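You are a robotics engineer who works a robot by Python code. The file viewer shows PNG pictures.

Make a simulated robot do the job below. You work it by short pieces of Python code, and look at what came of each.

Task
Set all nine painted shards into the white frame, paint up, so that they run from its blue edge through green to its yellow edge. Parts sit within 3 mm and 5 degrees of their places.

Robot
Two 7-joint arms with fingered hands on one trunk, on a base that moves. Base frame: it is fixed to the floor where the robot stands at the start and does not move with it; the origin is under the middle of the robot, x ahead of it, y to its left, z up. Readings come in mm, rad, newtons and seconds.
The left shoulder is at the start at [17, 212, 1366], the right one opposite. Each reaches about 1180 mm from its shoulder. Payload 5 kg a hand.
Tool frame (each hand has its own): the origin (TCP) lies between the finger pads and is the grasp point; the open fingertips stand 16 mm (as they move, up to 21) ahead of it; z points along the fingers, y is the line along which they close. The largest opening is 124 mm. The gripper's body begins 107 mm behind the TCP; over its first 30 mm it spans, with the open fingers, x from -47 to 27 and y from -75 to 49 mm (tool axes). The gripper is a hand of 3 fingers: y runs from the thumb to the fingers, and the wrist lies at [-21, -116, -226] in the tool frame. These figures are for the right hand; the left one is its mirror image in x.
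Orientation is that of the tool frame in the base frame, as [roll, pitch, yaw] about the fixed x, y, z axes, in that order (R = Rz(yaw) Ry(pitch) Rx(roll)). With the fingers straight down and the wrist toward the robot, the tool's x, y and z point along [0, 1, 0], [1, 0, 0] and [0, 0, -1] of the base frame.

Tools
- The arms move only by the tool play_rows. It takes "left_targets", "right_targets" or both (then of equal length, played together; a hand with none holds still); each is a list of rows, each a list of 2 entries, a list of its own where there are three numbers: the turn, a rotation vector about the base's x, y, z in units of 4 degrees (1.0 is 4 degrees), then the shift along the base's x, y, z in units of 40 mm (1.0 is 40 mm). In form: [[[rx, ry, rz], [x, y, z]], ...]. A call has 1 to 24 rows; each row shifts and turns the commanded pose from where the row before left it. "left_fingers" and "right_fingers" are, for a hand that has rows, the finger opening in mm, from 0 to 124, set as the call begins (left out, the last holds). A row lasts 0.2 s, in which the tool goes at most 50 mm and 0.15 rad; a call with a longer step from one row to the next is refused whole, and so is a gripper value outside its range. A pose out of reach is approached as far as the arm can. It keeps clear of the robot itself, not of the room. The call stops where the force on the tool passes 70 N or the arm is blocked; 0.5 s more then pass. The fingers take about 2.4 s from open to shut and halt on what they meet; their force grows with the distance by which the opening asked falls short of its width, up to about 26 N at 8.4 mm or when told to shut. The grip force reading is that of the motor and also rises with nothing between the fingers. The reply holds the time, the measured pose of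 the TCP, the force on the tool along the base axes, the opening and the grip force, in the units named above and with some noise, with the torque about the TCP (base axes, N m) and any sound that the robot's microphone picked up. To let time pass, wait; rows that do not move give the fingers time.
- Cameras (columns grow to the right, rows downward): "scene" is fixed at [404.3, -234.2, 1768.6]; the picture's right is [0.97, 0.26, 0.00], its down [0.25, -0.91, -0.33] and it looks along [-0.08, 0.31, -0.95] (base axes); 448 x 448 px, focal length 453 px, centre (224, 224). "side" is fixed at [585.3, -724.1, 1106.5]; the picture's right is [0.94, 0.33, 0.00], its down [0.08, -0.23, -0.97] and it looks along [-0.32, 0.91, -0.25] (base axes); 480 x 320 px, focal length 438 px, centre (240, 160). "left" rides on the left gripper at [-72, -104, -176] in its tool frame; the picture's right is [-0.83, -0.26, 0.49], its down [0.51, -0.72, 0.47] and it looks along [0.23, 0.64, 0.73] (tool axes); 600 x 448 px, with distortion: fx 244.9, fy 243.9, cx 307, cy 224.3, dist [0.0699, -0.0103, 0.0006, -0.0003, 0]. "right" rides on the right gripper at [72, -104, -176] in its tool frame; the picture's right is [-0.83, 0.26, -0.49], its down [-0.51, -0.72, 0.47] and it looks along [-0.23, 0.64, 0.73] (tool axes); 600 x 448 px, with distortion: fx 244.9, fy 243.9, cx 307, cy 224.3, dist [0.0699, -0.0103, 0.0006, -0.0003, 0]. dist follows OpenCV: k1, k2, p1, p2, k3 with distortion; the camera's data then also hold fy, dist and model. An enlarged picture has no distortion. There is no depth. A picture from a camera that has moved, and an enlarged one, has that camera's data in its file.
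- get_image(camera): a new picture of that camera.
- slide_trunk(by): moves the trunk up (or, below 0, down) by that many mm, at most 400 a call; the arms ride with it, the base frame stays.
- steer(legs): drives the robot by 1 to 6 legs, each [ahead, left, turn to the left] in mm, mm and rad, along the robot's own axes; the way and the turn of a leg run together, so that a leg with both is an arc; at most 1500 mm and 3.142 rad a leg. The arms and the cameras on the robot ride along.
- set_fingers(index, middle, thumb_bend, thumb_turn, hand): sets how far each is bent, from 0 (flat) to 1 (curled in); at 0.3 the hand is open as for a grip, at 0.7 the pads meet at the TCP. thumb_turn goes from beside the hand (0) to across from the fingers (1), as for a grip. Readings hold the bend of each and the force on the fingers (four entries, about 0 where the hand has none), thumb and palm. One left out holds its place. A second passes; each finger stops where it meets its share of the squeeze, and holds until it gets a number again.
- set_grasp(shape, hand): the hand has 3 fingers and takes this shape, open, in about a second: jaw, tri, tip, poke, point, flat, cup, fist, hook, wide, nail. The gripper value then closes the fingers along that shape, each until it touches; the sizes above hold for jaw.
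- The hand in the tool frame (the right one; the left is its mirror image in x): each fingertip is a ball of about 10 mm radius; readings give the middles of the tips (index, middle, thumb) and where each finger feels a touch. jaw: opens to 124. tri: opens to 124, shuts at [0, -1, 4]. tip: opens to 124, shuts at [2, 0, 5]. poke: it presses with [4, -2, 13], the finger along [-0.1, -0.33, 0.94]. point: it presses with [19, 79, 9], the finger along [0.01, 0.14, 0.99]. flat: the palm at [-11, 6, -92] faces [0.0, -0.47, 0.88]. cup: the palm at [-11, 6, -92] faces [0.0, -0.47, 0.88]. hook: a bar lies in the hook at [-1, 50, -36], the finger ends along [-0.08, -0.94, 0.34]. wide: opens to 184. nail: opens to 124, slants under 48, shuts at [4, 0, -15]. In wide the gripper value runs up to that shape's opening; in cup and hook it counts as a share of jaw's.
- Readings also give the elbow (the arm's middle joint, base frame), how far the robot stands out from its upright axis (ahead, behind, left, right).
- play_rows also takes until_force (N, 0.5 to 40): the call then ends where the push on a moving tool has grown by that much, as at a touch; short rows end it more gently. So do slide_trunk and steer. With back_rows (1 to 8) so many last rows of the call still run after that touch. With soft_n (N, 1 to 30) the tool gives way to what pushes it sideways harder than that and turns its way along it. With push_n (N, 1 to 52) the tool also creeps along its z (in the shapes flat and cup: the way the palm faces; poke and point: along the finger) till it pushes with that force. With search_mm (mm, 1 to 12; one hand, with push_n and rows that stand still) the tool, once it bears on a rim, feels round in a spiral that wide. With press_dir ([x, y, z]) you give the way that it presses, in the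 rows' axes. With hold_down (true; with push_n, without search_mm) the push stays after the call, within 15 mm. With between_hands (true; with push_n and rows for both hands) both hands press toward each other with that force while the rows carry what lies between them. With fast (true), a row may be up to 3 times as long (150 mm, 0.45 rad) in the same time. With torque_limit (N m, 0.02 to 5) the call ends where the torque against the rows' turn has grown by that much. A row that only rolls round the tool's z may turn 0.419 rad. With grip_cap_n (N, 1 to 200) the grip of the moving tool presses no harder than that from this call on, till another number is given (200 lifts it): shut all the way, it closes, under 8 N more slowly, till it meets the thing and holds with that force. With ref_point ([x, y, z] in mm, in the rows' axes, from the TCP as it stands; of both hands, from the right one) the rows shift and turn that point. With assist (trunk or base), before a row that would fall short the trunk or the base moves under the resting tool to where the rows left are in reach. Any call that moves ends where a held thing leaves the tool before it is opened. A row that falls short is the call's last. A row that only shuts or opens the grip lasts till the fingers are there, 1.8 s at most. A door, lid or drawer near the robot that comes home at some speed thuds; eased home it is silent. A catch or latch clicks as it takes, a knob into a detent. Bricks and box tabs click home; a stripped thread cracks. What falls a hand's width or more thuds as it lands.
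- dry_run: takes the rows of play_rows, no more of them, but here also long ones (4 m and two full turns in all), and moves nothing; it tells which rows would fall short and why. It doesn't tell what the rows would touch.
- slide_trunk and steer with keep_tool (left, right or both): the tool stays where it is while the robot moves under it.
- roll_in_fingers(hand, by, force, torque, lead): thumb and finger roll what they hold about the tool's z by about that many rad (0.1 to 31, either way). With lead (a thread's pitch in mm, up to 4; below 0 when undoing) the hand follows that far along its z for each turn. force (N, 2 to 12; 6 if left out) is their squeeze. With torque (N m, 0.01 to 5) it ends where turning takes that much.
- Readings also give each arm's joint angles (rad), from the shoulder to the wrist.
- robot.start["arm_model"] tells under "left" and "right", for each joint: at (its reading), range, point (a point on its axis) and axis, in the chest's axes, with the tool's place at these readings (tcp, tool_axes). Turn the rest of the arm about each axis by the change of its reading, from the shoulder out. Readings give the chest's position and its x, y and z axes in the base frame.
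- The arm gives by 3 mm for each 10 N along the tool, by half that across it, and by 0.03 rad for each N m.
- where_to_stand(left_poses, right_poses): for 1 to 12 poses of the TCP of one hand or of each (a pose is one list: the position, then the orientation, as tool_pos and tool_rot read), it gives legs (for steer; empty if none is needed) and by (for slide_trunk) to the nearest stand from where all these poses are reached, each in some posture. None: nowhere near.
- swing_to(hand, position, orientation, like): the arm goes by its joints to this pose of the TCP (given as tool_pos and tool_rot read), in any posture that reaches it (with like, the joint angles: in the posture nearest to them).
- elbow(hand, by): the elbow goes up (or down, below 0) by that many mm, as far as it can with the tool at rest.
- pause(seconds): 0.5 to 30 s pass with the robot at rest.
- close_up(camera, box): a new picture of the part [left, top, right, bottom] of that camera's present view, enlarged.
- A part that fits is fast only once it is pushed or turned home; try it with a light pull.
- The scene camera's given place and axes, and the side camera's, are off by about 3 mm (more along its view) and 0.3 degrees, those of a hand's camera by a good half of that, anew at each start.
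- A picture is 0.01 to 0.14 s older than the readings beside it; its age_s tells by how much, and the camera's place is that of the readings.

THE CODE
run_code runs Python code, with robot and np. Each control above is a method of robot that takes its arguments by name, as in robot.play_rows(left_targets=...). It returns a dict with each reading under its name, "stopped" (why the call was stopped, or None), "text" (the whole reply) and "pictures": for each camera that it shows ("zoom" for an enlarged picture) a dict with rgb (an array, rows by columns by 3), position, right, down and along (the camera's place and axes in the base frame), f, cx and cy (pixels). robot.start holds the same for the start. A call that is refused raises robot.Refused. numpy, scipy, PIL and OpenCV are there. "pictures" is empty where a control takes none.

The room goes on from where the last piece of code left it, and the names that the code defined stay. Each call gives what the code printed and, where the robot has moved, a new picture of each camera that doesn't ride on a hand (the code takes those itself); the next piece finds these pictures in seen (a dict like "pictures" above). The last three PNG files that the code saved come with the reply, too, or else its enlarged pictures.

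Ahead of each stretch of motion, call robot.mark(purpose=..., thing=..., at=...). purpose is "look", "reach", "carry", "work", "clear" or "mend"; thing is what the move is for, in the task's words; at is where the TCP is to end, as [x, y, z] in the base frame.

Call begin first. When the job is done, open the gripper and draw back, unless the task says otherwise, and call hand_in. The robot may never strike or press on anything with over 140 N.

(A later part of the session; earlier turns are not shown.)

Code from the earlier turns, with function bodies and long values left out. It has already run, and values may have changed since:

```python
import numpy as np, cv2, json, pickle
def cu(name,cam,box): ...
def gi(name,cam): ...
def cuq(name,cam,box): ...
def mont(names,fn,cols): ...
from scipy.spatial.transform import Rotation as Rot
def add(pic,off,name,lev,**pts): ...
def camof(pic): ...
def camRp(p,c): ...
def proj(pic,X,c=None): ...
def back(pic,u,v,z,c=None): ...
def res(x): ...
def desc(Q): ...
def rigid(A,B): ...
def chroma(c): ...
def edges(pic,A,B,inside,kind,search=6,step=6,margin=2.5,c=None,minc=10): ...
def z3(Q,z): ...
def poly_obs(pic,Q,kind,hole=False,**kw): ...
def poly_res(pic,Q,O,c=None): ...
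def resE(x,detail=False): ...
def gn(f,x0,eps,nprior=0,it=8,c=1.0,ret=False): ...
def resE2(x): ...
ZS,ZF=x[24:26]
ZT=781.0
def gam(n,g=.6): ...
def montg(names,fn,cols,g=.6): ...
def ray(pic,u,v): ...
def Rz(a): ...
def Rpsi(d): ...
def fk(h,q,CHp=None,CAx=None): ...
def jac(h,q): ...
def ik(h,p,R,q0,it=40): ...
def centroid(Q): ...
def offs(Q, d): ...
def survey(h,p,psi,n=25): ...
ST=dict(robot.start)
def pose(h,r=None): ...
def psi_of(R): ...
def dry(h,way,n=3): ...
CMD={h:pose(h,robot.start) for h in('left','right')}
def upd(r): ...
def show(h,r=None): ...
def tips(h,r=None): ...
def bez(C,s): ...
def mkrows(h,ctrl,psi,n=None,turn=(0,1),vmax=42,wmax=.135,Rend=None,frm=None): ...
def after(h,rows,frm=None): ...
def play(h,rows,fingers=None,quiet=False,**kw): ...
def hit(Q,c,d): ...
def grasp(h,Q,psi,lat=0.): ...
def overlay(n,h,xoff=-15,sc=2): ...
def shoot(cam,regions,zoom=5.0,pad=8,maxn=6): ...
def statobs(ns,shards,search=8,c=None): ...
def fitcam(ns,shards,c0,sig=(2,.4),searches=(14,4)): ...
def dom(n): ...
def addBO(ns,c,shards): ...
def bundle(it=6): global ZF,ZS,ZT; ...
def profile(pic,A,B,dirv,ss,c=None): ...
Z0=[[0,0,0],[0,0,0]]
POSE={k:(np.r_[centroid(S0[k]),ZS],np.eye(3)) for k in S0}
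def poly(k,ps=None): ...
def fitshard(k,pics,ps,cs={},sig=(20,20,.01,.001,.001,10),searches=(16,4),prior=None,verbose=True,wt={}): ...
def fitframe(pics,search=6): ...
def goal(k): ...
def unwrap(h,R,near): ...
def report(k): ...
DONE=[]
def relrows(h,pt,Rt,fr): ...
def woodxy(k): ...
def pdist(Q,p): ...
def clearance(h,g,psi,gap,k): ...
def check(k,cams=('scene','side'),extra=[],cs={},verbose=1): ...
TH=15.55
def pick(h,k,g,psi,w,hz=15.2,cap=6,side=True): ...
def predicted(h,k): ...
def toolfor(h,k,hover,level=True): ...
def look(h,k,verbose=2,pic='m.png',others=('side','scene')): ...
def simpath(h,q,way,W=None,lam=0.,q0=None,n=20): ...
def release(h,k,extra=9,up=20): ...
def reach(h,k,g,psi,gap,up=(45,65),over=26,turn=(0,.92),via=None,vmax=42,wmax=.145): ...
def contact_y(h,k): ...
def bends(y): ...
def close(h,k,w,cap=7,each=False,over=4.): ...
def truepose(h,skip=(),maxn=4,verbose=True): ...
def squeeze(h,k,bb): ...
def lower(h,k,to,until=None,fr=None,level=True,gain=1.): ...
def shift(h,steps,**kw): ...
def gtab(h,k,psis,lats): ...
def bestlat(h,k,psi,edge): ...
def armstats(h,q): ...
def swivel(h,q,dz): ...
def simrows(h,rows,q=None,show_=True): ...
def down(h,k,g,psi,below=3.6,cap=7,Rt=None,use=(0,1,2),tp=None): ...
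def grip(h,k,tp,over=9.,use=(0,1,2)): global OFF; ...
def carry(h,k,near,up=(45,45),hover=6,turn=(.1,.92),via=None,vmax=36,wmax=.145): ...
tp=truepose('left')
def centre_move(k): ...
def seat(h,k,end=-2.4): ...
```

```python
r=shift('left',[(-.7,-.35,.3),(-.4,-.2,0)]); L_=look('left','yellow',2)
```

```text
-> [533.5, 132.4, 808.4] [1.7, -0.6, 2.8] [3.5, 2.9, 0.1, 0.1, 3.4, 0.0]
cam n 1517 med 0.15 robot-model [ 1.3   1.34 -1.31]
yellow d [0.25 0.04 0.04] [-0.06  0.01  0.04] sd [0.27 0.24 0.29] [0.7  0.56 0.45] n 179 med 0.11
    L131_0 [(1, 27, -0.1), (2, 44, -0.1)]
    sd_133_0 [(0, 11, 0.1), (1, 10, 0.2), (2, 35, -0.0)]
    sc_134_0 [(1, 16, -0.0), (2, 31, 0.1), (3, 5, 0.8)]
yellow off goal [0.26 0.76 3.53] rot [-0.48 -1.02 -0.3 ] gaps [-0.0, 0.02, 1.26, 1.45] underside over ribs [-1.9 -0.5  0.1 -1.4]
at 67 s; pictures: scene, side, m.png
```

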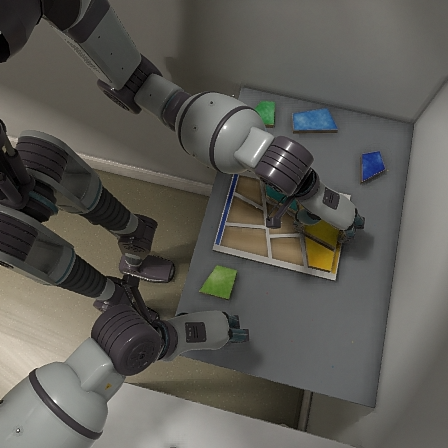

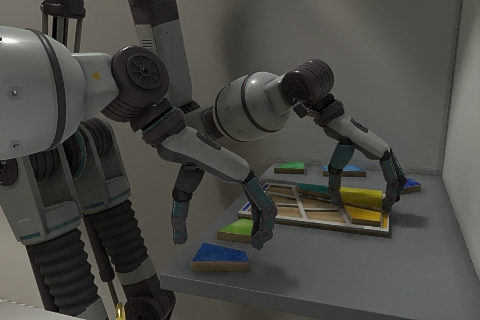

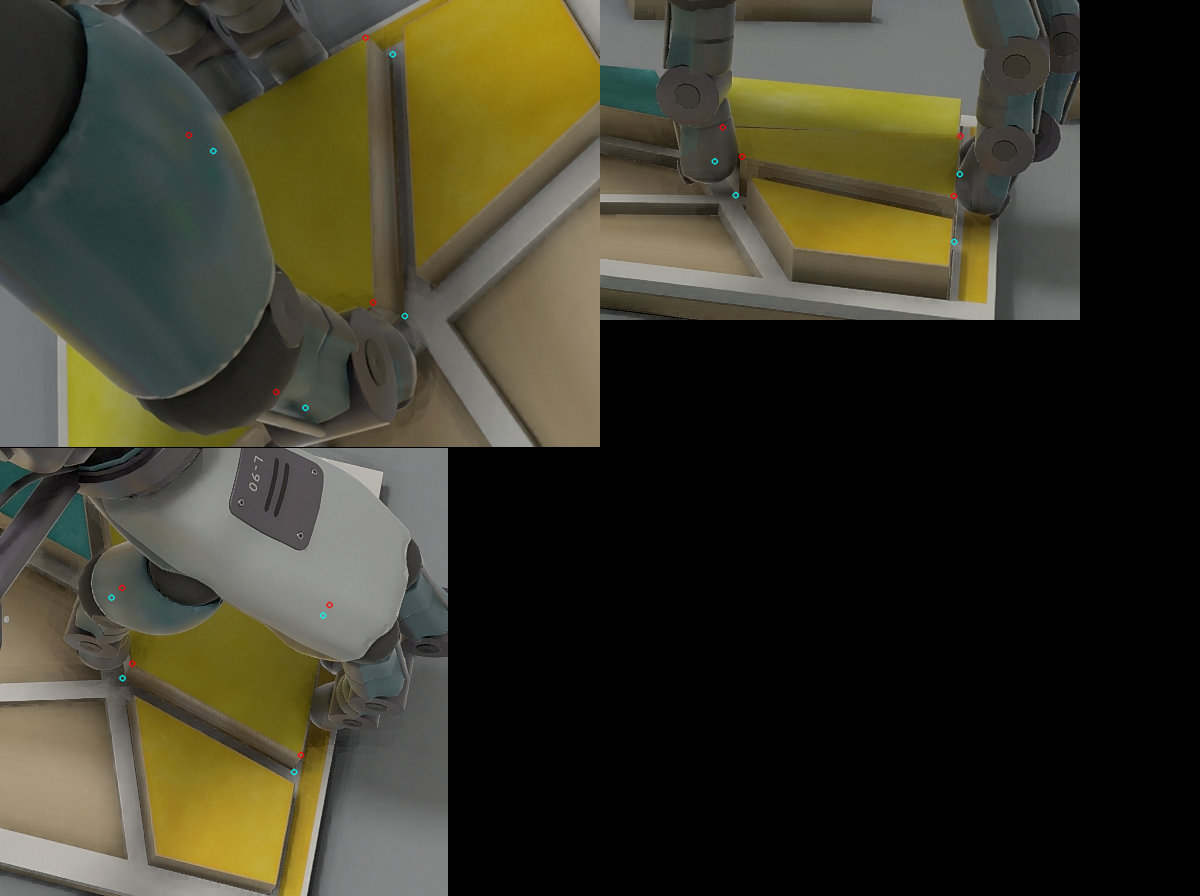

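```python
def posture(h,p,R,ey,q0):
    q,e=ik(h,p,R,q0,60)
    for i in range(600):
        _,_,pts,J=jac(h,q)
        if abs(pts[3][1]-ey)<3: break
        n=np.linalg.svd(J)[2][-1]; n*=np.sign((fk(h,q+1e-3*n)[2][3][1]-pts[3][1])*(ey-pts[3][1])); q,e=ik(h,p,R,q+.01*n,3)
    return q,e
def extents(h,q):
    p,R,pts,ax=fk(h,q); sg=1 if h=='left' else -1
    B=np.array([[28*sg,88,-45],[-21*sg,88,-45],[28*sg,65,16],[-21*sg,65,16],[0,-70,15],[40*sg,50,-105],[-30*sg,50,-105]]); W=p+B@R.T
    return p,W[:,0].max(),max(W[:,1].max(),armstats(h,q)[3]),W[:,2].min(),pts[3]
def swingcheck(h,q0,q1):
    for s in np.linspace(0,1,9):
        p,mx,my,mz,el=extents(h,q0+(q1-q0)*s); print('   ',p.round(),'maxx',round(mx),'maxy',round(my),'minz',round(mz),'elbow',el.round())
def rpy(R): return [float(v) for v in Rot.from_matrix(R).as_euler('xyz')]
psi=23; g,w,dd,info=grasp('left',woodxy('mblue'),psi,-5); print(g,w,dd,info,clearance('left',g,psi,w+13,'mblue'))
p0=CMD['left'][0]; robot.mark(purpose='clear',thing='yellow shard',at=[float(v) for v in p0+[0,0,45]])
r=play('left',[Z0,Z0,[[0,0,0],[0,0,.3]],[[0,0,0],[0,0,.5]],[[0,0,0],[0,0,.35]]],fingers=w+13)
DONE.append('yellow'); ns=check('yellow'); montg(ns,'m.png',2,.7)
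q0=np.array(ST['left_joint angles']); tgt=np.r_[g,ZT+17+42]
q1,e=posture('left',tgt,Rpsi(psi),315,q0); print(q1.round(2),e); swingcheck('left',q0,q1)
```

```text
[461.24828879 401.46191818] 100.47221447856566 5.3 [(1, np.float64(49.4), np.float64(15.7)), (1, np.float64(24.3), np.float64(40.7)), (3, np.float64(12.5), np.float64(34.5))] {'i': (np.float64(85.6), 'dblue'), 'm': (np.float64(108.5), 'dblue'), 't': (np.float64(20.7), 'green'), 'iD': (np.float64(81.7), 'dblue'), 'mD': (np.float64(105.4), 'dblue')}
left t 69.4 stop None pos [530.9 132.1 852.1] psi 3.11 tilt [0.26 0.01] F [-0.3, -0.2, -0.2] gap 111.0 grip 0.1 [0.0, 0.0, 0.1, 0.1, 0.1, 0.0] 
   tips [[-8.7, 66.2, 5.3], [16.2, 65.9, 5.5], [0.0, -68.0, 3.1]] q [0.175, 0.271, -0.339, 2.166, -0.03, -1.482, 0.476] elbow [50.8, 327.4, 903.0] chest [-2.4, -0.5, 1369.3] [-1.6, -0.8, -0.003]
yellow d [-1.04 -0.2  -3.39] [0.43 1.04 0.35] sd [0.22 0.28 0.23] [0.4  0.51 0.51] n 192 med 0.08
yellow off goal [-0.78  0.56  0.14] rot [-0.05  0.02  0.06] gaps [-0.0, 1.53, 1.0, 0.17] underside over ribs [-4.2 -4.3 -4.2 -4.2]
[-0.06  0.2   0.3   2.22  0.11 -1.4   0.25] 0.05100875160409409
    [530. 132. 849.] maxx 619 maxy 414 minz 833 elbow [ 49. 329. 901.]
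    [531. 162. 849.] maxx 620 maxy 412 minz 832 elbow [ 36. 327. 900.]
    [529. 194. 848.] maxx 619 maxy 411 minz 831 elbow [ 23. 326. 899.]
    [524. 227. 847.] maxx 614 maxy 409 minz 830 elbow [  9. 324. 899.]
    [517. 261. 846.] maxx 607 maxy 407 minz 829 elbow [ -4. 322. 899.]
    [507. 296. 844.] maxx 598 maxy 406 minz 827 elbow [-18. 321. 899.]
    [495. 331. 843.] maxx 585 maxy 404 minz 826 elbow [-32. 319. 900.]
    [479. 366. 842.] maxx 569 maxy 423 minz 826 elbow [-47. 318. 902.]
    [461. 401. 842.] maxx 550 maxy 462 minz 826 elbow [-61. 316. 903.]
at 69 s; pictures: scene, side, m.png
```

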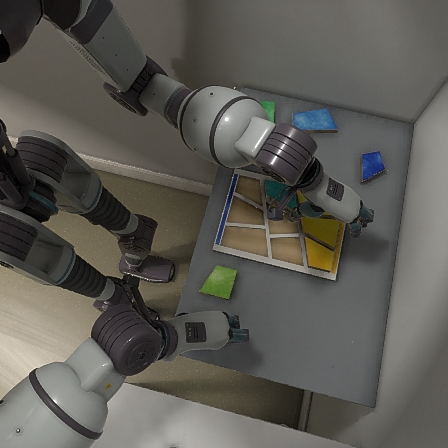

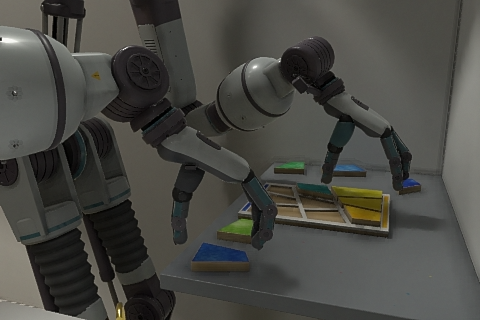

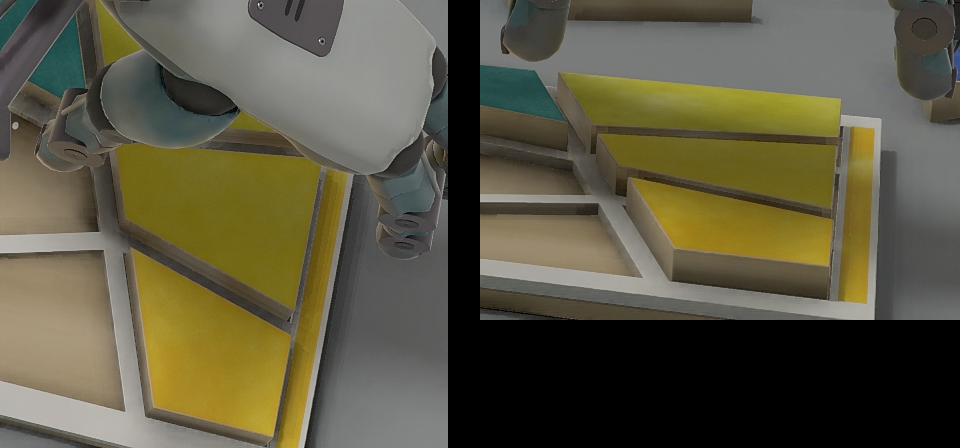

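```python
def swing(h,p,R,q):
    r=robot.swing_to(hand=h,position=[float(v) for v in p],orientation=rpy(R),like=[float(v) for v in q]); upd(r); CMD[h]=(np.array(p,float),R); show(h,r)
    print(r['stands out'],[l for l in r['text'].split('\n') if not l.startswith(('left_','right_','chest','trunk','robot','stands','time'))]); return r
tgt=np.r_[g+[0,-7],ZT+17+42]; q1,e=posture('left',tgt,Rpsi(psi),315,q0)
robot.mark(purpose='reach',thing='light blue shard',at=[float(g[0]),float(g[1]),float(ZT+17)])
r=swing('left',tgt,Rpsi(psi),q1)
tp=truepose('left'); b,n1=shoot('left',[poly('mblue')],zoom=3.2,maxn=1); fitshard('mblue',n1,POSE['mblue'])
_,n2=shoot('left',[np.array([[560,473,ZT],[710,473,ZT],[710,473,ZT+60]])],zoom=4,maxn=1)
b3,n3=shoot('scene',[np.array([[480,440,ZT],[580,480,ZT+90]])],zoom=5,maxn=1)
montg(n1+[b]+n2+n3,'m.png',2,.6)
```

```text
left t 71.3 stop None pos [461.3 393.5 841.8] psi 22.93 tilt [ 0.12 -0.2 ] F [0.0, -0.3, -0.5] gap 111.0 grip 0.0 [0.0, 0.1, 0.0, 0.2, 0.1, 0.1] 
   tips [[-8.7, 66.2, 5.3], [16.2, 65.9, 5.5], [0.0, -68.0, 3.1]] q [-0.066, 0.208, 0.278, 2.229, 0.112, -1.401, 0.279] elbow [-65.2, 320.3, 908.1] chest [-2.6, -0.0, 1370.2] [-1.6, -0.8, -0.003]
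[547.0, 260.0, 457.0, 690.0] []
true-read [-1.34 -0.76  1.16] n 614 med 0.3 tips below shard top [-39.7 -39.4 -41.9]
mblue d [ 0.64  0.26 -0.  ] [-0.    0.   -0.02] sd [0.37 0.18 0.01] [0.   0.   0.32] n 88 med 0.05
at 71 s; pictures: scene, side, m.png
```

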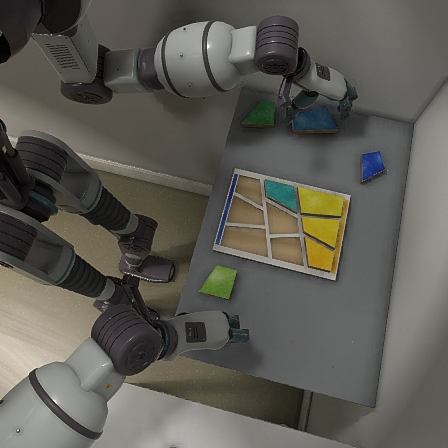

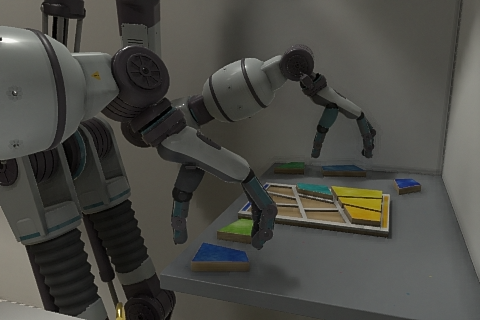

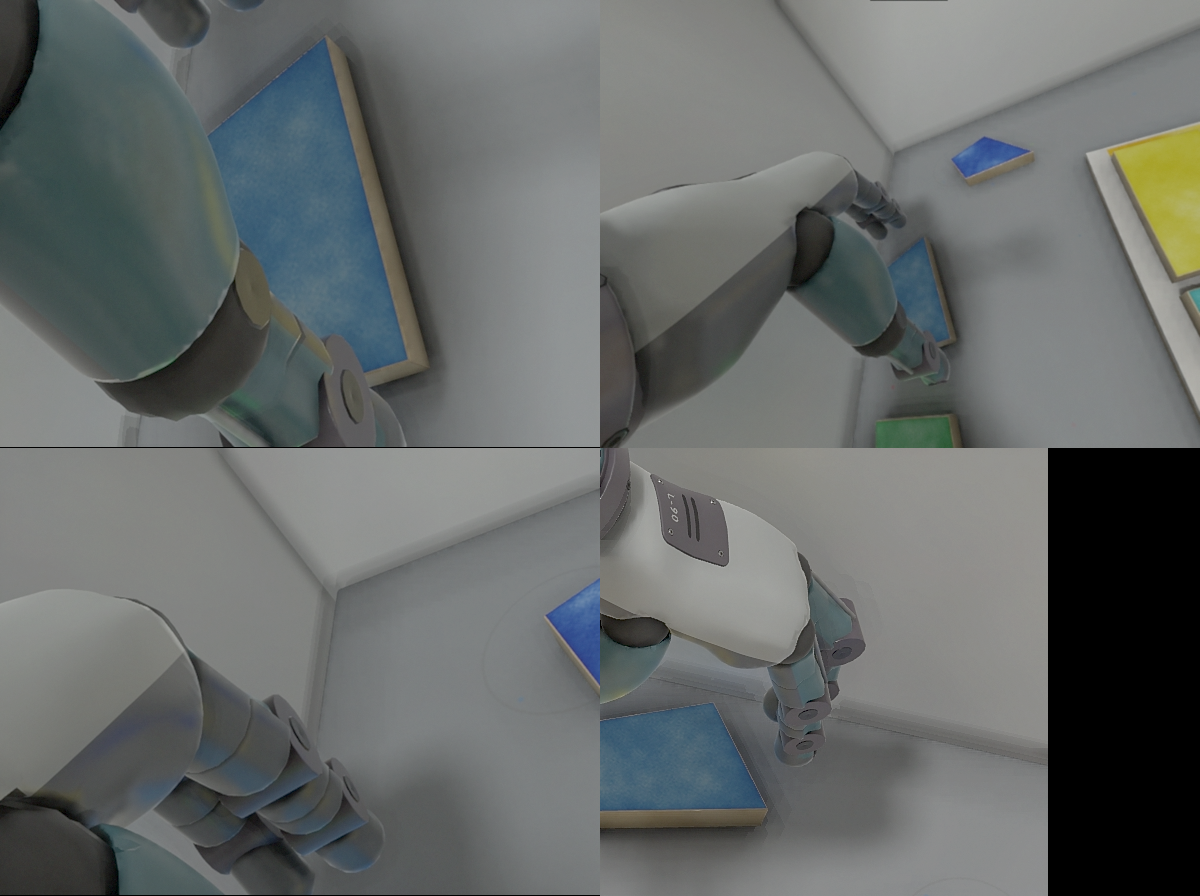

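```python
print('corner',back(n2[0],337,143,ZT).round(1),back(n3[0],440,313,ZT).round(1),back(n3[0],60,232,ZT).round(1))
ok,tp=down('left','mblue',g,psi,below=3.8,tp=tp)
if ok and grip('left','mblue',tp,over=11):
    if carry('left','mblue',7): L_=look('left','mblue')
```

```text
corner [702.9 472.3 782.6] [651.7 473.2 782.6] [458.3 469.  782.6]
true-read [-1.33 -1.4   0.66] n 549 med 0.15 tips below shard top [6.2 6.5 3.8]
down err [-1.  -1.5 -1.7] [0.3, -0.1, -0.4] [0.1, 0.1, 0.0, 0.1, 0.0, 0.0] [547.0, 260.0, 465.0, 690.0]
mblue d [0.73 1.05 0.  ] [-0.   -0.   -0.03] sd [0.58 0.22 0.01] [0.   0.   0.32] n 61 med 0.03
contact [ 64.6  59.2 -58.9] [0.415 0.449 0.462]
left t 74.0 stop None pos [461.8 401.3 796.6] psi 22.93 tilt [ 0.1  -0.15] F [0.4, 0.4, 0.1] gap 106.7 grip 3.8 [1.9, 1.8, 0.0, 0.0, 3.8, 0.0] 
   tips [[-9.4, 60.7, 5.1], [15.9, 56.1, 4.6], [-3.7, -59.9, 3.7]] q [-0.108, 0.243, 0.246, 2.143, 0.112, -1.283, 0.325] elbow [-78.9, 334.9, 909.7] chest [-2.4, -0.1, 1371.5] [-1.6, -0.8, -0.003]
[0.36, 0.4, 0.39, 0.97] touch [[-11.0, 53.4, 2.6], [13.9, 48.3, 5.2], [-2.7, -50.9, 2.1]]
  tilt -18.5  tilt 4.3  tilt -10.0mblue d [-1.54 -1.09 -0.  ] [-0.   -0.    0.54] sd [0.73 0.26 0.01] [0.   0.   0.31] n 58 med 0.03
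15 6.699488509270955 every row is in reach
elbow y [336, 337, 340, 336, 323, 310, 297, 284, 269, 255, 241, 227, 214, 202, 199, 199] end [-149.  200.  915.] [-0.24  0.   -0.39  2.33 -0.41 -1.34  0.4 ] max y [440, 440, 440, 431, 408, 395, 382, 369, 354, 340, 326, 312, 299, 287, 284, 284]
left t 77.3 stop None pos [373.9  60.8 816. ] psi 6.72 tilt [-0.29  0.25] F [0.5, 0.5, -0.6] gap 106.3 grip 4.4 [2.3, 2.1, 0.0, 0.1, 4.3, 0.1] 
   tips [[-9.4, 60.7, 5.1], [15.9, 56.1, 4.6], [-3.7, -59.9, 3.7]] q [-0.124, 0.223, -0.532, 2.334, -0.368, -1.454, 0.644] elbow [-94.0, 299.0, 908.3] chest [-3.7, 0.0, 1369.9] [-1.6, -0.8, -0.003]
[465.0, 260.0, 385.0, 690.0]
cam n 570 med 0.11 robot-model [ 0.2   0.53 -0.39]
mblue d [ 0.71 -0.63  0.45] [-0.28  0.    0.08] sd [0.4  0.24 0.37] [0.5  0.74 0.37] n 180 med 0.09
    L146_0 [(1, 14, -0.0), (2, 54, -0.1)]
    sd_148_0 [(0, 27, -0.0), (1, 11, 0.1), (2, 24, 0.0)]
    sc_149_0 [(1, 5, -0.4), (2, 45, 0.1)]
mblue off goal [-0.3  -1.49 11.72] rot [0.14 0.35 0.1 ] gaps [2.18, 1.79, -0.62, 0.48] underside over ribs [7.7 7.2 6.9 7.6]
at 77 s; pictures: scene, side, m.png
```

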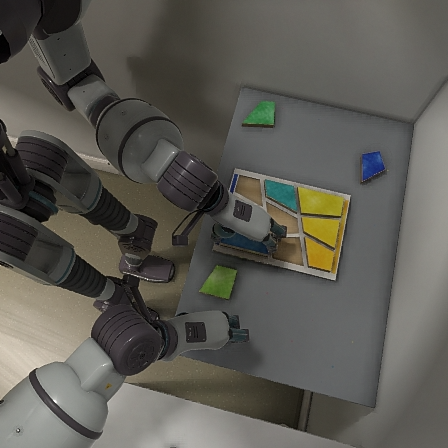

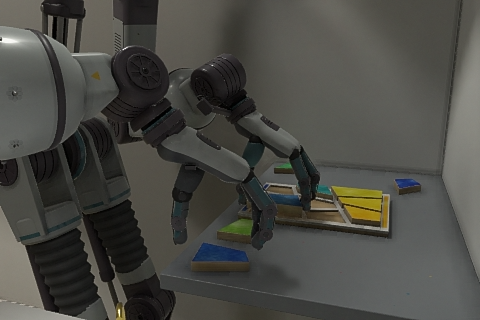

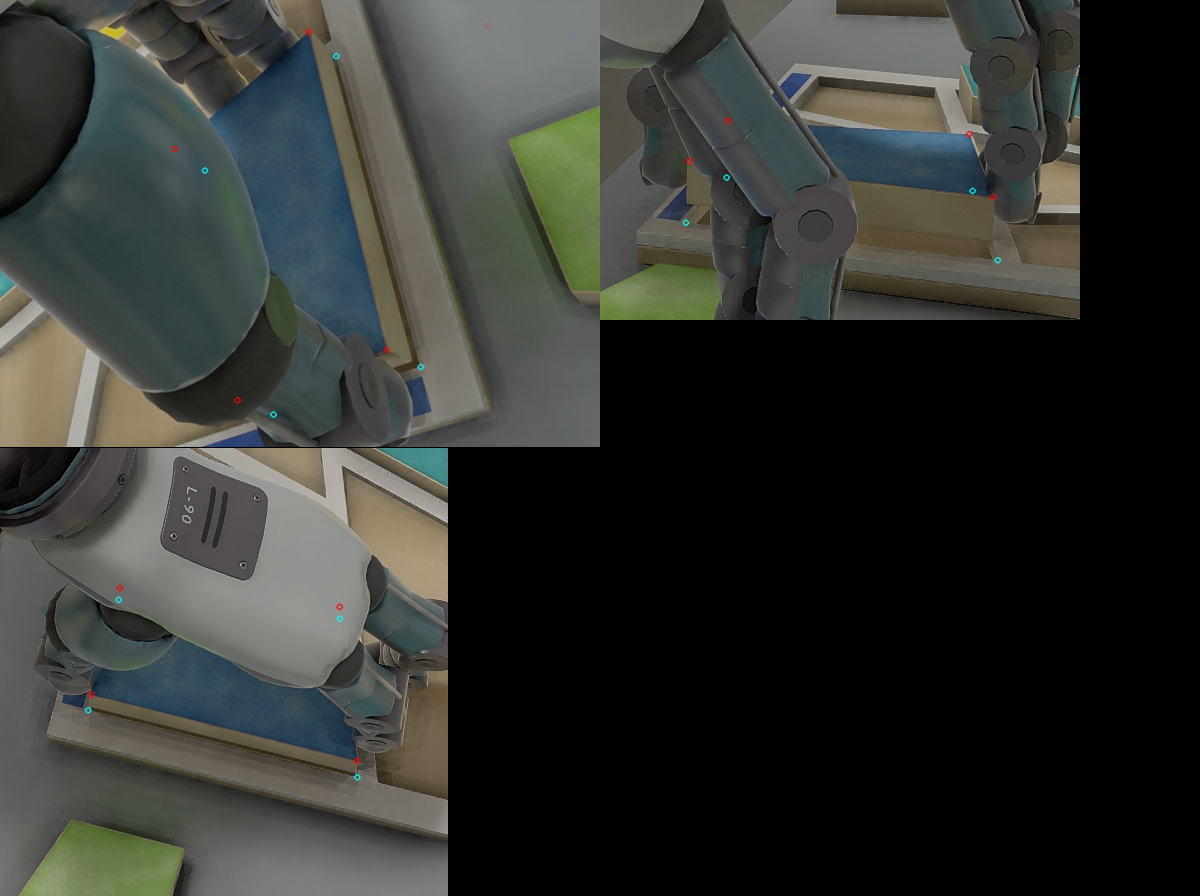

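```python
def step(h,k,to,gain=.9,bias=(0,0),until=2.5):
    d,w_,gaps,und=report(k); m=(centre_move(k)+bias)*gain; dz=to-und.mean(); n=max(1,int(round(-(dz+.4)/1.8)))
    r=shift(h,[(m[0],m[1],-.4)]+[(0,0,(dz+.4)/n)]*n,**({'until_force':until} if to<1.2 else {})); look(h,k,2); return r
step('left','mblue',2.0)
```

```text
mblue off goal [-0.3  -1.49 11.72] rot [0.14 0.35 0.1 ] gaps [2.18, 1.79, -0.62, 0.48] underside over ribs [7.7 7.2 6.9 7.6]
  -> [374.9, 62.4, 811.8] [0.2, -1.3, -0.7] [2.3, 2.1, 0.1, 0.1, 4.3, 0.0]
cam n 777 med 0.12 robot-model [ 0.44  0.45 -0.68]
mblue d [-0.78  0.21 -0.2 ] [0.09 0.18 0.  ] sd [0.42 0.23 0.35] [0.47 0.72 0.37] n 174 med 0.08
    L150_0 [(1, 10, 0.4), (2, 53, -0.0)]
    sd_152_0 [(0, 25, -0.1), (1, 11, -0.3), (2, 26, 0.1)]
    sc_153_0 [(1, 5, -0.2), (2, 44, 0.1)]
mblue off goal [-0.07  0.32  7.27] rot [-0.12  0.55  0.1 ] gaps [0.49, 1.05, 1.12, 0.67] underside over ribs [3.3 2.5 2.4 3.4]
at 78 s; pictures: scene, side, m.png
```

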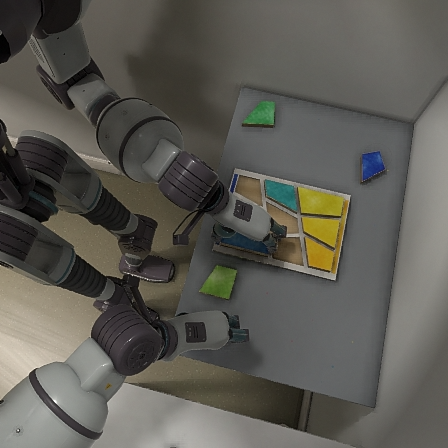

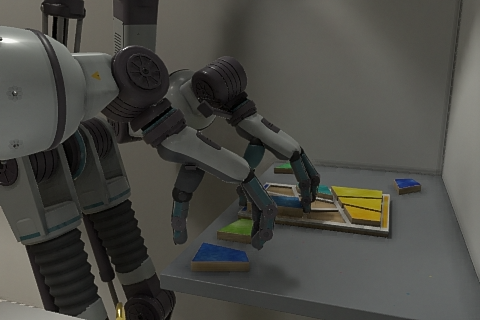

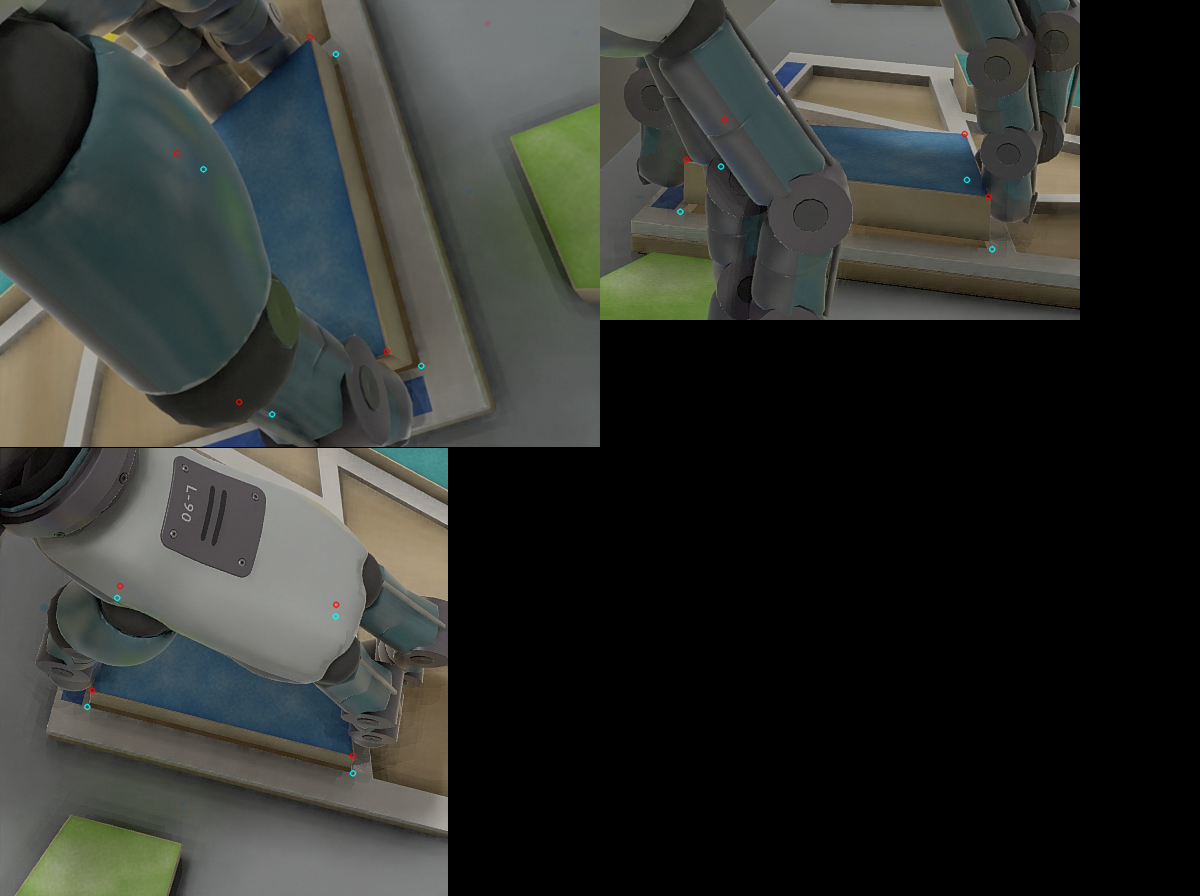

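```python
r=shift('left',[(0,0,-1.6),(0,0,-1.6),(0,0,-1.5)],until_force=2.5); L_=look('left','mblue',2)
```

```text
!! stopped in row 3 (left hand): the force on the tool changed by as much as was asked; the commanded pose now lies on the row's line, as far along as the tool got ['time: 79.6', "left joints allow a turn about the tool's z of: [5.411, -0.175]", 'trunk travel left (down, up): [-549.0, 14.0]', 'robot x, y, heading: [-1.6, -0.8, -0.003]', 'stands out: [466.0, 260.0, 386.0, 690.0]', 'chest position: [-3.3, 0.4, 1369.9]', 'chest axes: [[0.9839, 0.0, -0.1785], [0.0, 1.0, 0.0], [0.1785, 0.0, 0.9839]]', "stopped in row 3 (left hand): the force on the tool changed by as much as was asked; the commanded pose now lies on the row's line, as far along as the tool got"]
  -> [375.4, 60.9, 809.7] [-0.6, 0.5, 0.6] [2.6, 2.4, 0.0, 0.0, 4.2, 0.0]
cam n 833 med 0.12 robot-model [ 0.45  0.1  -0.05]
mblue d [ 0.59  1.13 -0.45] [ 0.27 -0.12 -0.04] sd [0.38 0.22 0.33] [0.46 0.62 0.35] n 179 med 0.06
    L154_0 [(1, 16, -0.0), (2, 53, -0.0)]
    sd_156_0 [(0, 24, -0.0), (1, 11, 0.1), (2, 26, -0.0)]
    sc_157_0 [(1, 5, -0.3), (2, 44, 0.1)]
mblue off goal [ 1.01 -0.05  4.74] rot [0.29 0.33 0.07] gaps [0.98, 0.04, 0.87, 1.82] underside over ribs [ 0.7  0.3 -0.1  0.5]
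at 80 s; pictures: scene, side, m.png
```

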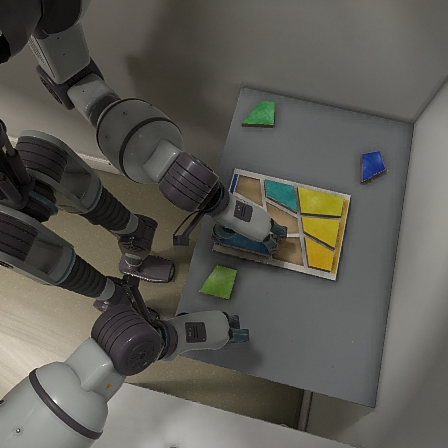

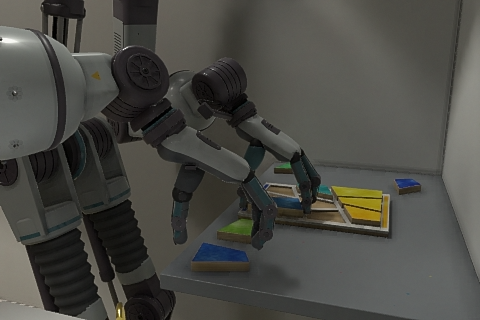

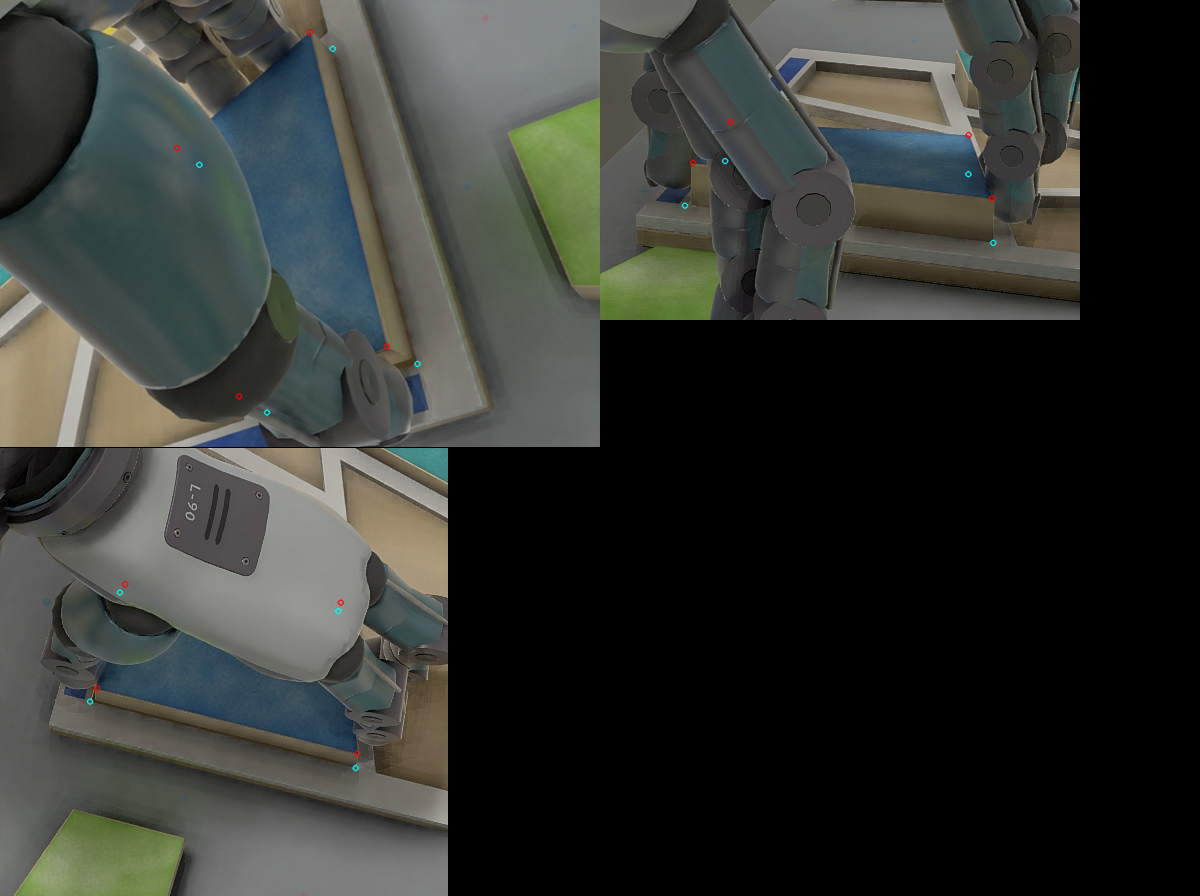

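```python
r=shift('left',[(-.9,.1,0),(0,0,-.8)]); L_=look('left','mblue',2)
```

```text
-> [374.5, 62.1, 809.9] [0.3, -0.2, 0.4] [2.5, 2.0, 0.1, 0.1, 4.2, 0.0]
cam n 786 med 0.12 robot-model [ 1.36  0.75 -0.63]
mblue d [-0.2  -0.71 -0.15] [-0.14  0.07  0.04] sd [0.39 0.22 0.3 ] [0.44 0.58 0.35] n 179 med 0.15
    L158_0 [(1, 13, -0.0), (2, 54, 0.1)]
    sd_160_0 [(0, 25, -0.0), (1, 11, 0.0), (2, 27, -0.0)]
    sc_161_0 [(1, 5, -0.1), (2, 44, -0.2)]
mblue off goal [-0.07  0.44  4.79] rot [ 0.09  0.33 -0.01] gaps [0.42, 0.89, 1.36, 0.77] underside over ribs [0.7 0.2 0.  0.6]
at 80 s; pictures: scene, side, m.png
```

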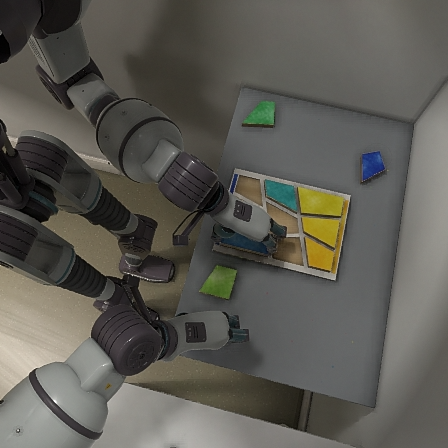

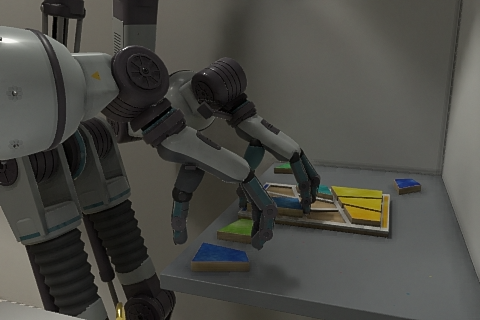

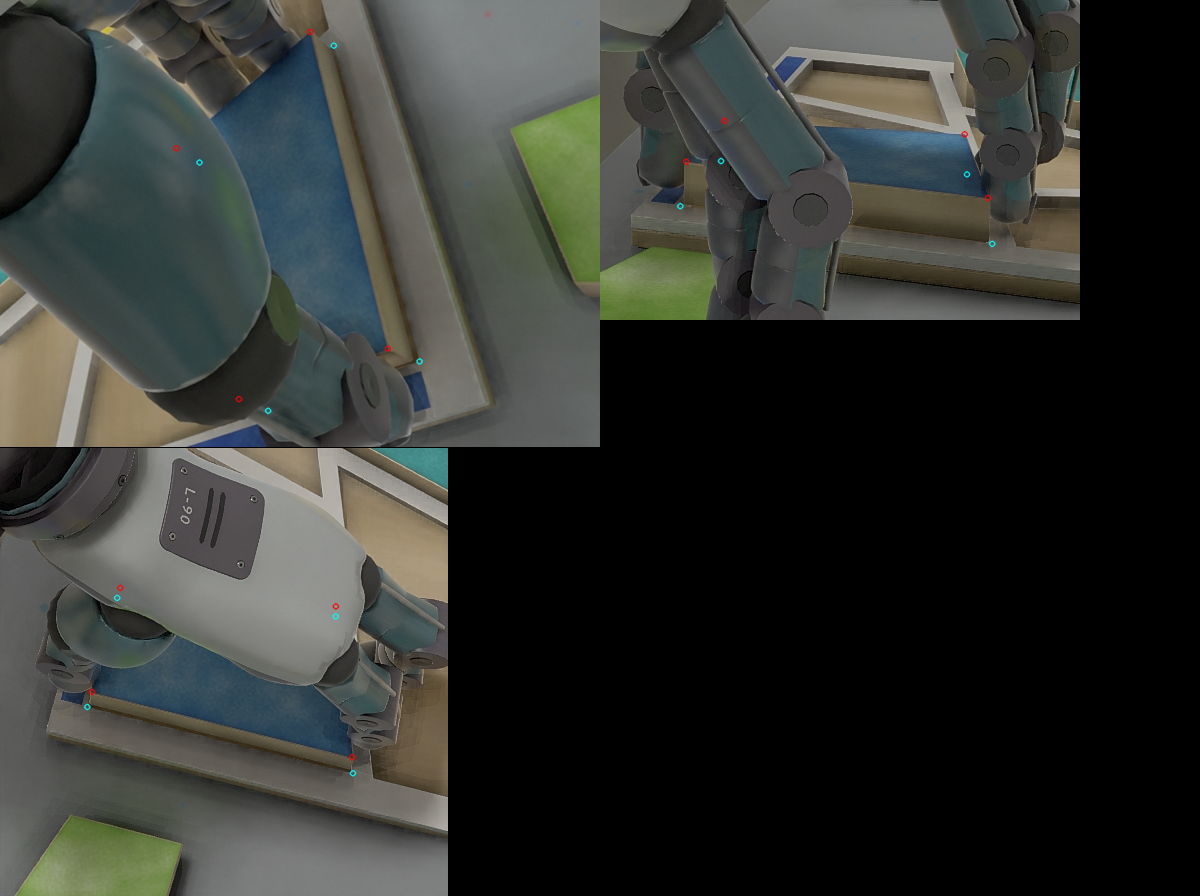

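```python
p0=CMD['left'][0]; robot.mark(purpose='clear',thing='light blue shard',at=[float(v) for v in p0+[0,0,45]])
r=play('left',[Z0,Z0,[[0,0,0],[0,0,.3]],[[0,0,0],[0,0,.5]],[[0,0,0],[0,0,.35]]],fingers=118)
DONE.append('mblue'); ns=check('mblue'); montg(ns,'m.png',2,.7)
def Rtilt(psi,roll): return Rpsi(psi)@Rot.from_euler('y',roll,degrees=True).as_matrix()
RG=Rtilt(0,9); print('wrist offset',(RG@[21,-116,-226]).round(), 'index',(RG@[-8.7,40,5]).round(1),'middle',(RG@[15.5,40,5]).round(1),'thumb',(RG@[0,-40,4]).round(1))
q0=np.array(ST['left_joint angles'])
for ey in (300,330):
    q1,e=posture('left',np.array([330,385,860.]),RG,ey,q0); print(q1.round(2),e); swingcheck('left',q0,q1)
```

```text
left t 82.7 stop None pos [373.9  63.  854.5] psi 6.72 tilt [-0.08 -0.12] F [-0.3, 0.3, 1.0] gap 117.4 grip 0.1 [0.0, 0.0, 0.1, 0.0, 0.1, 0.0] 
   tips [[-8.9, 68.5, 5.8], [16.3, 69.7, 4.3], [0.0, -70.3, 3.5]] q [-0.103, 0.202, -0.527, 2.407, -0.361, -1.538, 0.599] elbow [-85.5, 291.5, 905.1] chest [-3.3, 0.4, 1369.9] [-1.6, -0.8, -0.003]
mblue d [-0.25 -1.07 -4.62] [-0.06 -0.31  0.15] sd [0.32 0.29 0.32] [0.46 0.61 0.48] n 137 med 0.07
mblue off goal [-0.32 -0.63  0.17] rot [0.03 0.02 0.15] gaps [1.34, 1.43, 0.16, 0.54] underside over ribs [-4.2 -4.2 -4.3 -4.2]
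wrist offset [-116.  -15.  227.] index [40.  -7.8 -6.3] middle [40.  16.1 -2.5] thumb [-40.    0.6  -4. ]
[-0.37  0.16  0.41  2.46  0.32 -1.3  -0.19] 0.06213488108695013
    [374.  62. 854.] maxx 464 maxy 376 minz 837 elbow [-85. 291. 903.]
    [378.  98. 848.] maxx 469 maxy 377 minz 830 elbow [-98. 292. 907.]
    [380. 136. 843.] maxx 471 maxy 378 minz 824 elbow [-112.  293.  911.]
    [379. 175. 840.] maxx 470 maxy 379 minz 821 elbow [-126.  294.  915.]
    [375. 215. 839.] maxx 466 maxy 381 minz 819 elbow [-141.  296.  920.]
    [368. 257. 840.] maxx 458 maxy 382 minz 820 elbow [-155.  297.  926.]
    [358. 299. 844.] maxx 448 maxy 383 minz 824 elbow [-170.  298.  932.]
    [345. 342. 850.] maxx 434 maxy 398 minz 831 elbow [-185.  300.  939.]
    [330. 385. 860.] maxx 418 maxy 430 minz 841 elbow [-201.  301.  947.]
[-0.4   0.22  0.38  2.46  0.32 -1.28 -0.12] 0.17397130308689765
    [374.  62. 854.] maxx 464 maxy 376 minz 837 elbow [-85. 291. 903.]
    [376.  99. 846.] maxx 467 maxy 380 minz 828 elbow [-100.  295.  908.]
    [376. 137. 840.] maxx 468 maxy 385 minz 821 elbow [-115.  300.  913.]
    [374. 176. 836.] maxx 466 maxy 390 minz 816 elbow [-130.  305.  918.]
    [370. 217. 835.] maxx 461 maxy 395 minz 815 elbow [-146.  310.  925.]
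    [363. 259. 836.] maxx 454 maxy 401 minz 816 elbow [-161.  316.  932.]
    [354. 301. 841.] maxx 444 maxy 406 minz 821 elbow [-177.  321.  940.]
    [343. 343. 849.] maxx 432 maxy 411 minz 829 elbow [-193.  326.  949.]
    [330. 385. 860.] maxx 418 maxy 432 minz 841 elbow [-208.  331.  959.]
at 83 s; pictures: scene, side, m.png
```

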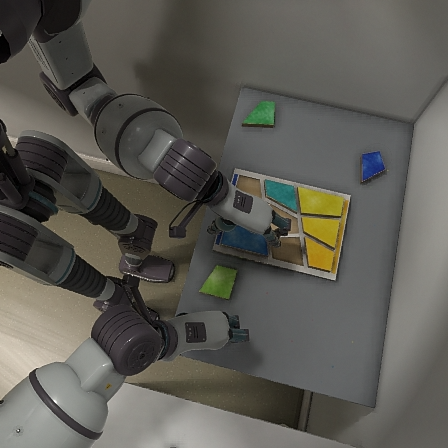

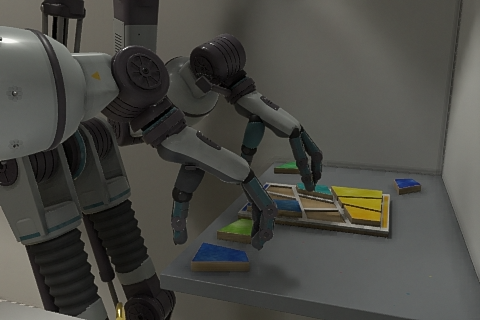

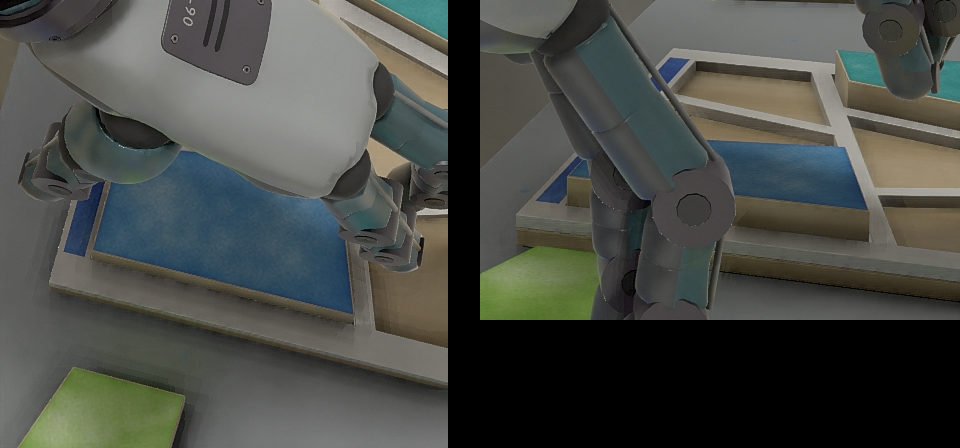

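```python
tg=np.array([331,388,865.]); q1,e=posture('left',tg,RG,305,q0)
robot.mark(purpose='reach',thing='green shard',at=[334.,396.,800.])
r=swing('left',tg,RG,q1)
for psi in (20,23,26): gtab('right','dblue',[psi],[0,bestlat('right','dblue',psi,0)])
psi=22; g,w,dd,info=grasp('right',woodxy('dblue'),psi,-.5); print(g,w,dd,info)
yv=Rpsi(psi)[:2,1]; OC=21; gD=g-OC*yv; gapD=w+2*OC+12; print(gD,gapD,'knuckle x',(np.r_[gD,0]+Rpsi(psi)@[-28,89,0])[0])
p0=CMD['right'][0]; tgt=np.r_[gD,ZT+17]
rows=mkrows('right',[p0+[20,20,60],tgt+[-10,-30,85],tgt+[0,0,28]],psi); print(len(rows),robot.dry_run(right_targets=rows)['text']); Q=simrows('right',rows)
rows2=rows+mkrows('right',[tgt+[0,0,80],[353,171,870],[353,171,812]],87.5,frm=after('right',rows),vmax=100,wmax=.3); print(len(rows2),robot.dry_run(right_targets=rows2)['text'])
```

```text
left t 85.2 stop None pos [331.3 387.5 865.1] psi -0.17 tilt [0.06 8.85] F [0.8, -0.2, 0.9] gap 117.4 grip 0.0 [0.1, 0.0, 0.1, 0.0, 0.0, 0.0] 
   tips [[-8.9, 68.5, 5.8], [16.3, 69.7, 4.3], [0.0, -70.3, 3.5]] q [-0.377, 0.195, 0.405, 2.461, 0.337, -1.304, -0.159] elbow [-203.5, 319.3, 951.9] chest [-3.4, 0.4, 1370.1] [-1.6, -0.8, -0.003]
[442.0, 285.0, 447.0, 690.0] []
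dblue 20 0 [619.5 329.9] 51.9 -2.2 [(0, 24.5, 23.8), (0, 49.1, -0.8), (2, 42.4, 30.4)]
dblue 20 12.5 [615.8 341.9] 48.4 -2.2 [(0, 12.0, 36.4), (0, 36.6, 11.8), (2, 55.1, 17.7)]
dblue 23 0 [619.1 329.9] 52.0 -0.9 [(0, 22.5, 25.8), (0, 47.1, 1.3), (2, 40.6, 32.2)]
dblue 23 10.5 [616. 340.] 49.0 -0.9 [(0, 12.0, 36.3), (0, 36.5, 11.8), (2, 51.4, 21.4)]
dblue 26 0 [618.7 329.9] 52.2 0.3 [(0, 20.5, 27.8), (0, 45.0, 3.3), (2, 38.8, 34.0)]
dblue 26 8.5 [616.2 338.1] 49.8 0.3 [(0, 12.0, 36.3), (0, 36.5, 11.8), (2, 47.6, 25.1)]
[619.34752629 329.44074375] 52.07559799807629 -1.4 [(0, np.float64(23.7), np.float64(24.6)), (0, np.float64(48.2), np.float64(0.1)), (2, np.float64(40.7), np.float64(32.1))]
[599.87666535 321.57400529] 106.07559799807629 knuckle x 692.885013017249
15 every row is in reach
right fingertips at the last pose, as now bent (base frame): [[647.0, 351.0, 823.0], [656.0, 328.0, 823.0], [543.0, 299.0, 825.0]]
elbow y [-600, -589, -557, -521, -483, -445, -407, -371, -335, -300, -265, -231, -198, -164, -139, -128] end [ 295. -129.  983.] [ 0.77 -0.11 -1.07  1.43  0.05 -1.32  0.74] max y [-147, -133, -99, -64, -29, 6, 41, 77, 112, 148, 183, 219, 254, 289, 316, 326]
20 every row is in reach
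right fingertips at the last pose, as now bent (base frame): [[344.0, 228.0, 808.0], [368.0, 227.0, 808.0], [348.0, 111.0, 809.0]]
at 85 s; pictures: scene, side
```

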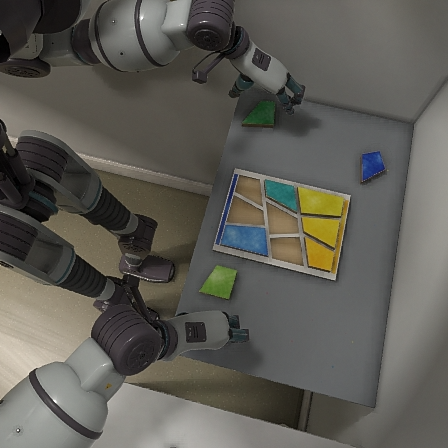

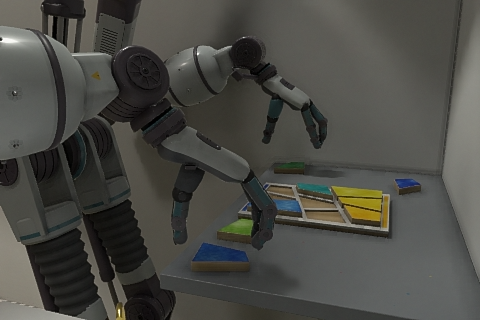

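```python
psi=24; g,w,dd,info=grasp('right',woodxy('dblue'),psi,6); print(g,w,dd,info)
yv=Rpsi(psi)[:2,1]; OC=20; gD=g-OC*yv; gapD=w+2*OC+13; print(gD,gapD,'knuckle x',(np.r_[gD,0]+Rpsi(psi)@[-28,89,0])[0])
p0=CMD['right'][0]; tgt=np.r_[gD,ZT+17]
rows=mkrows('right',[p0+[20,20,60],tgt+[-10,-30,85],tgt+[0,0,28]],psi); d=robot.dry_run(right_targets=rows)
if 'every row' in d['text']:
    robot.mark(purpose='reach',thing='dark blue shard',at=[float(v) for v in tgt])
    r=play('right',rows,fingers=gapD); print(r['stands out'])
tp=truepose('right'); b,n1=shoot('right',[poly('dblue')],zoom=3.2,maxn=1); fitshard('dblue',n1,POSE['dblue']); montg(n1+[b],'m.png',2,.7)
G=offs(woodxy('dblue'),10); print([round(pdist(woodxy('dblue'),t[:2])-10,1) for t in tp[2]])
```

```text
[617.17413916 335.68246321] 50.334967084785575 -0.5 [(0, np.float64(15.9), np.float64(32.5)), (0, np.float64(40.4), np.float64(8.0)), (2, np.float64(46.2), np.float64(26.6))]
[598.90323001 327.54773035] 103.33496708478557 knuckle x 691.597401744164
right t 88.7 stop None pos [595.8 325.9 827.8] psi 24.02 tilt [-0.47 -0.15] F [-0.6, 0.0, 0.0] gap 104.2 grip 0.1 [0.0, 0.1, 0.0, 0.1, 0.1, 0.0] 
   tips [[9.1, 60.3, 4.5], [-14.6, 61.6, 4.7], [0.5, -63.2, 4.2]] q [0.881, -0.061, -1.201, 1.424, 0.173, -1.293, 0.84] elbow [333.1, -150.9, 1012.7] chest [-3.4, 0.5, 1369.9] [-1.6, -0.8, -0.003]
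[692.0, 286.0, 447.0, 281.0]
true-read [ 0.05 -1.78  0.78] n 407 med 0.08 tips below shard top [-25.5 -25.3 -27. ]
dblue d [-0.51  1.81 -0.  ] [-0.    0.    0.18] sd [0.22 0.37 0.01] [0.   0.   0.74] n 63 med 0.26
[np.float64(1.2), np.float64(1.9), np.float64(50.2)]
at 89 s; pictures: scene, side, m.png
```

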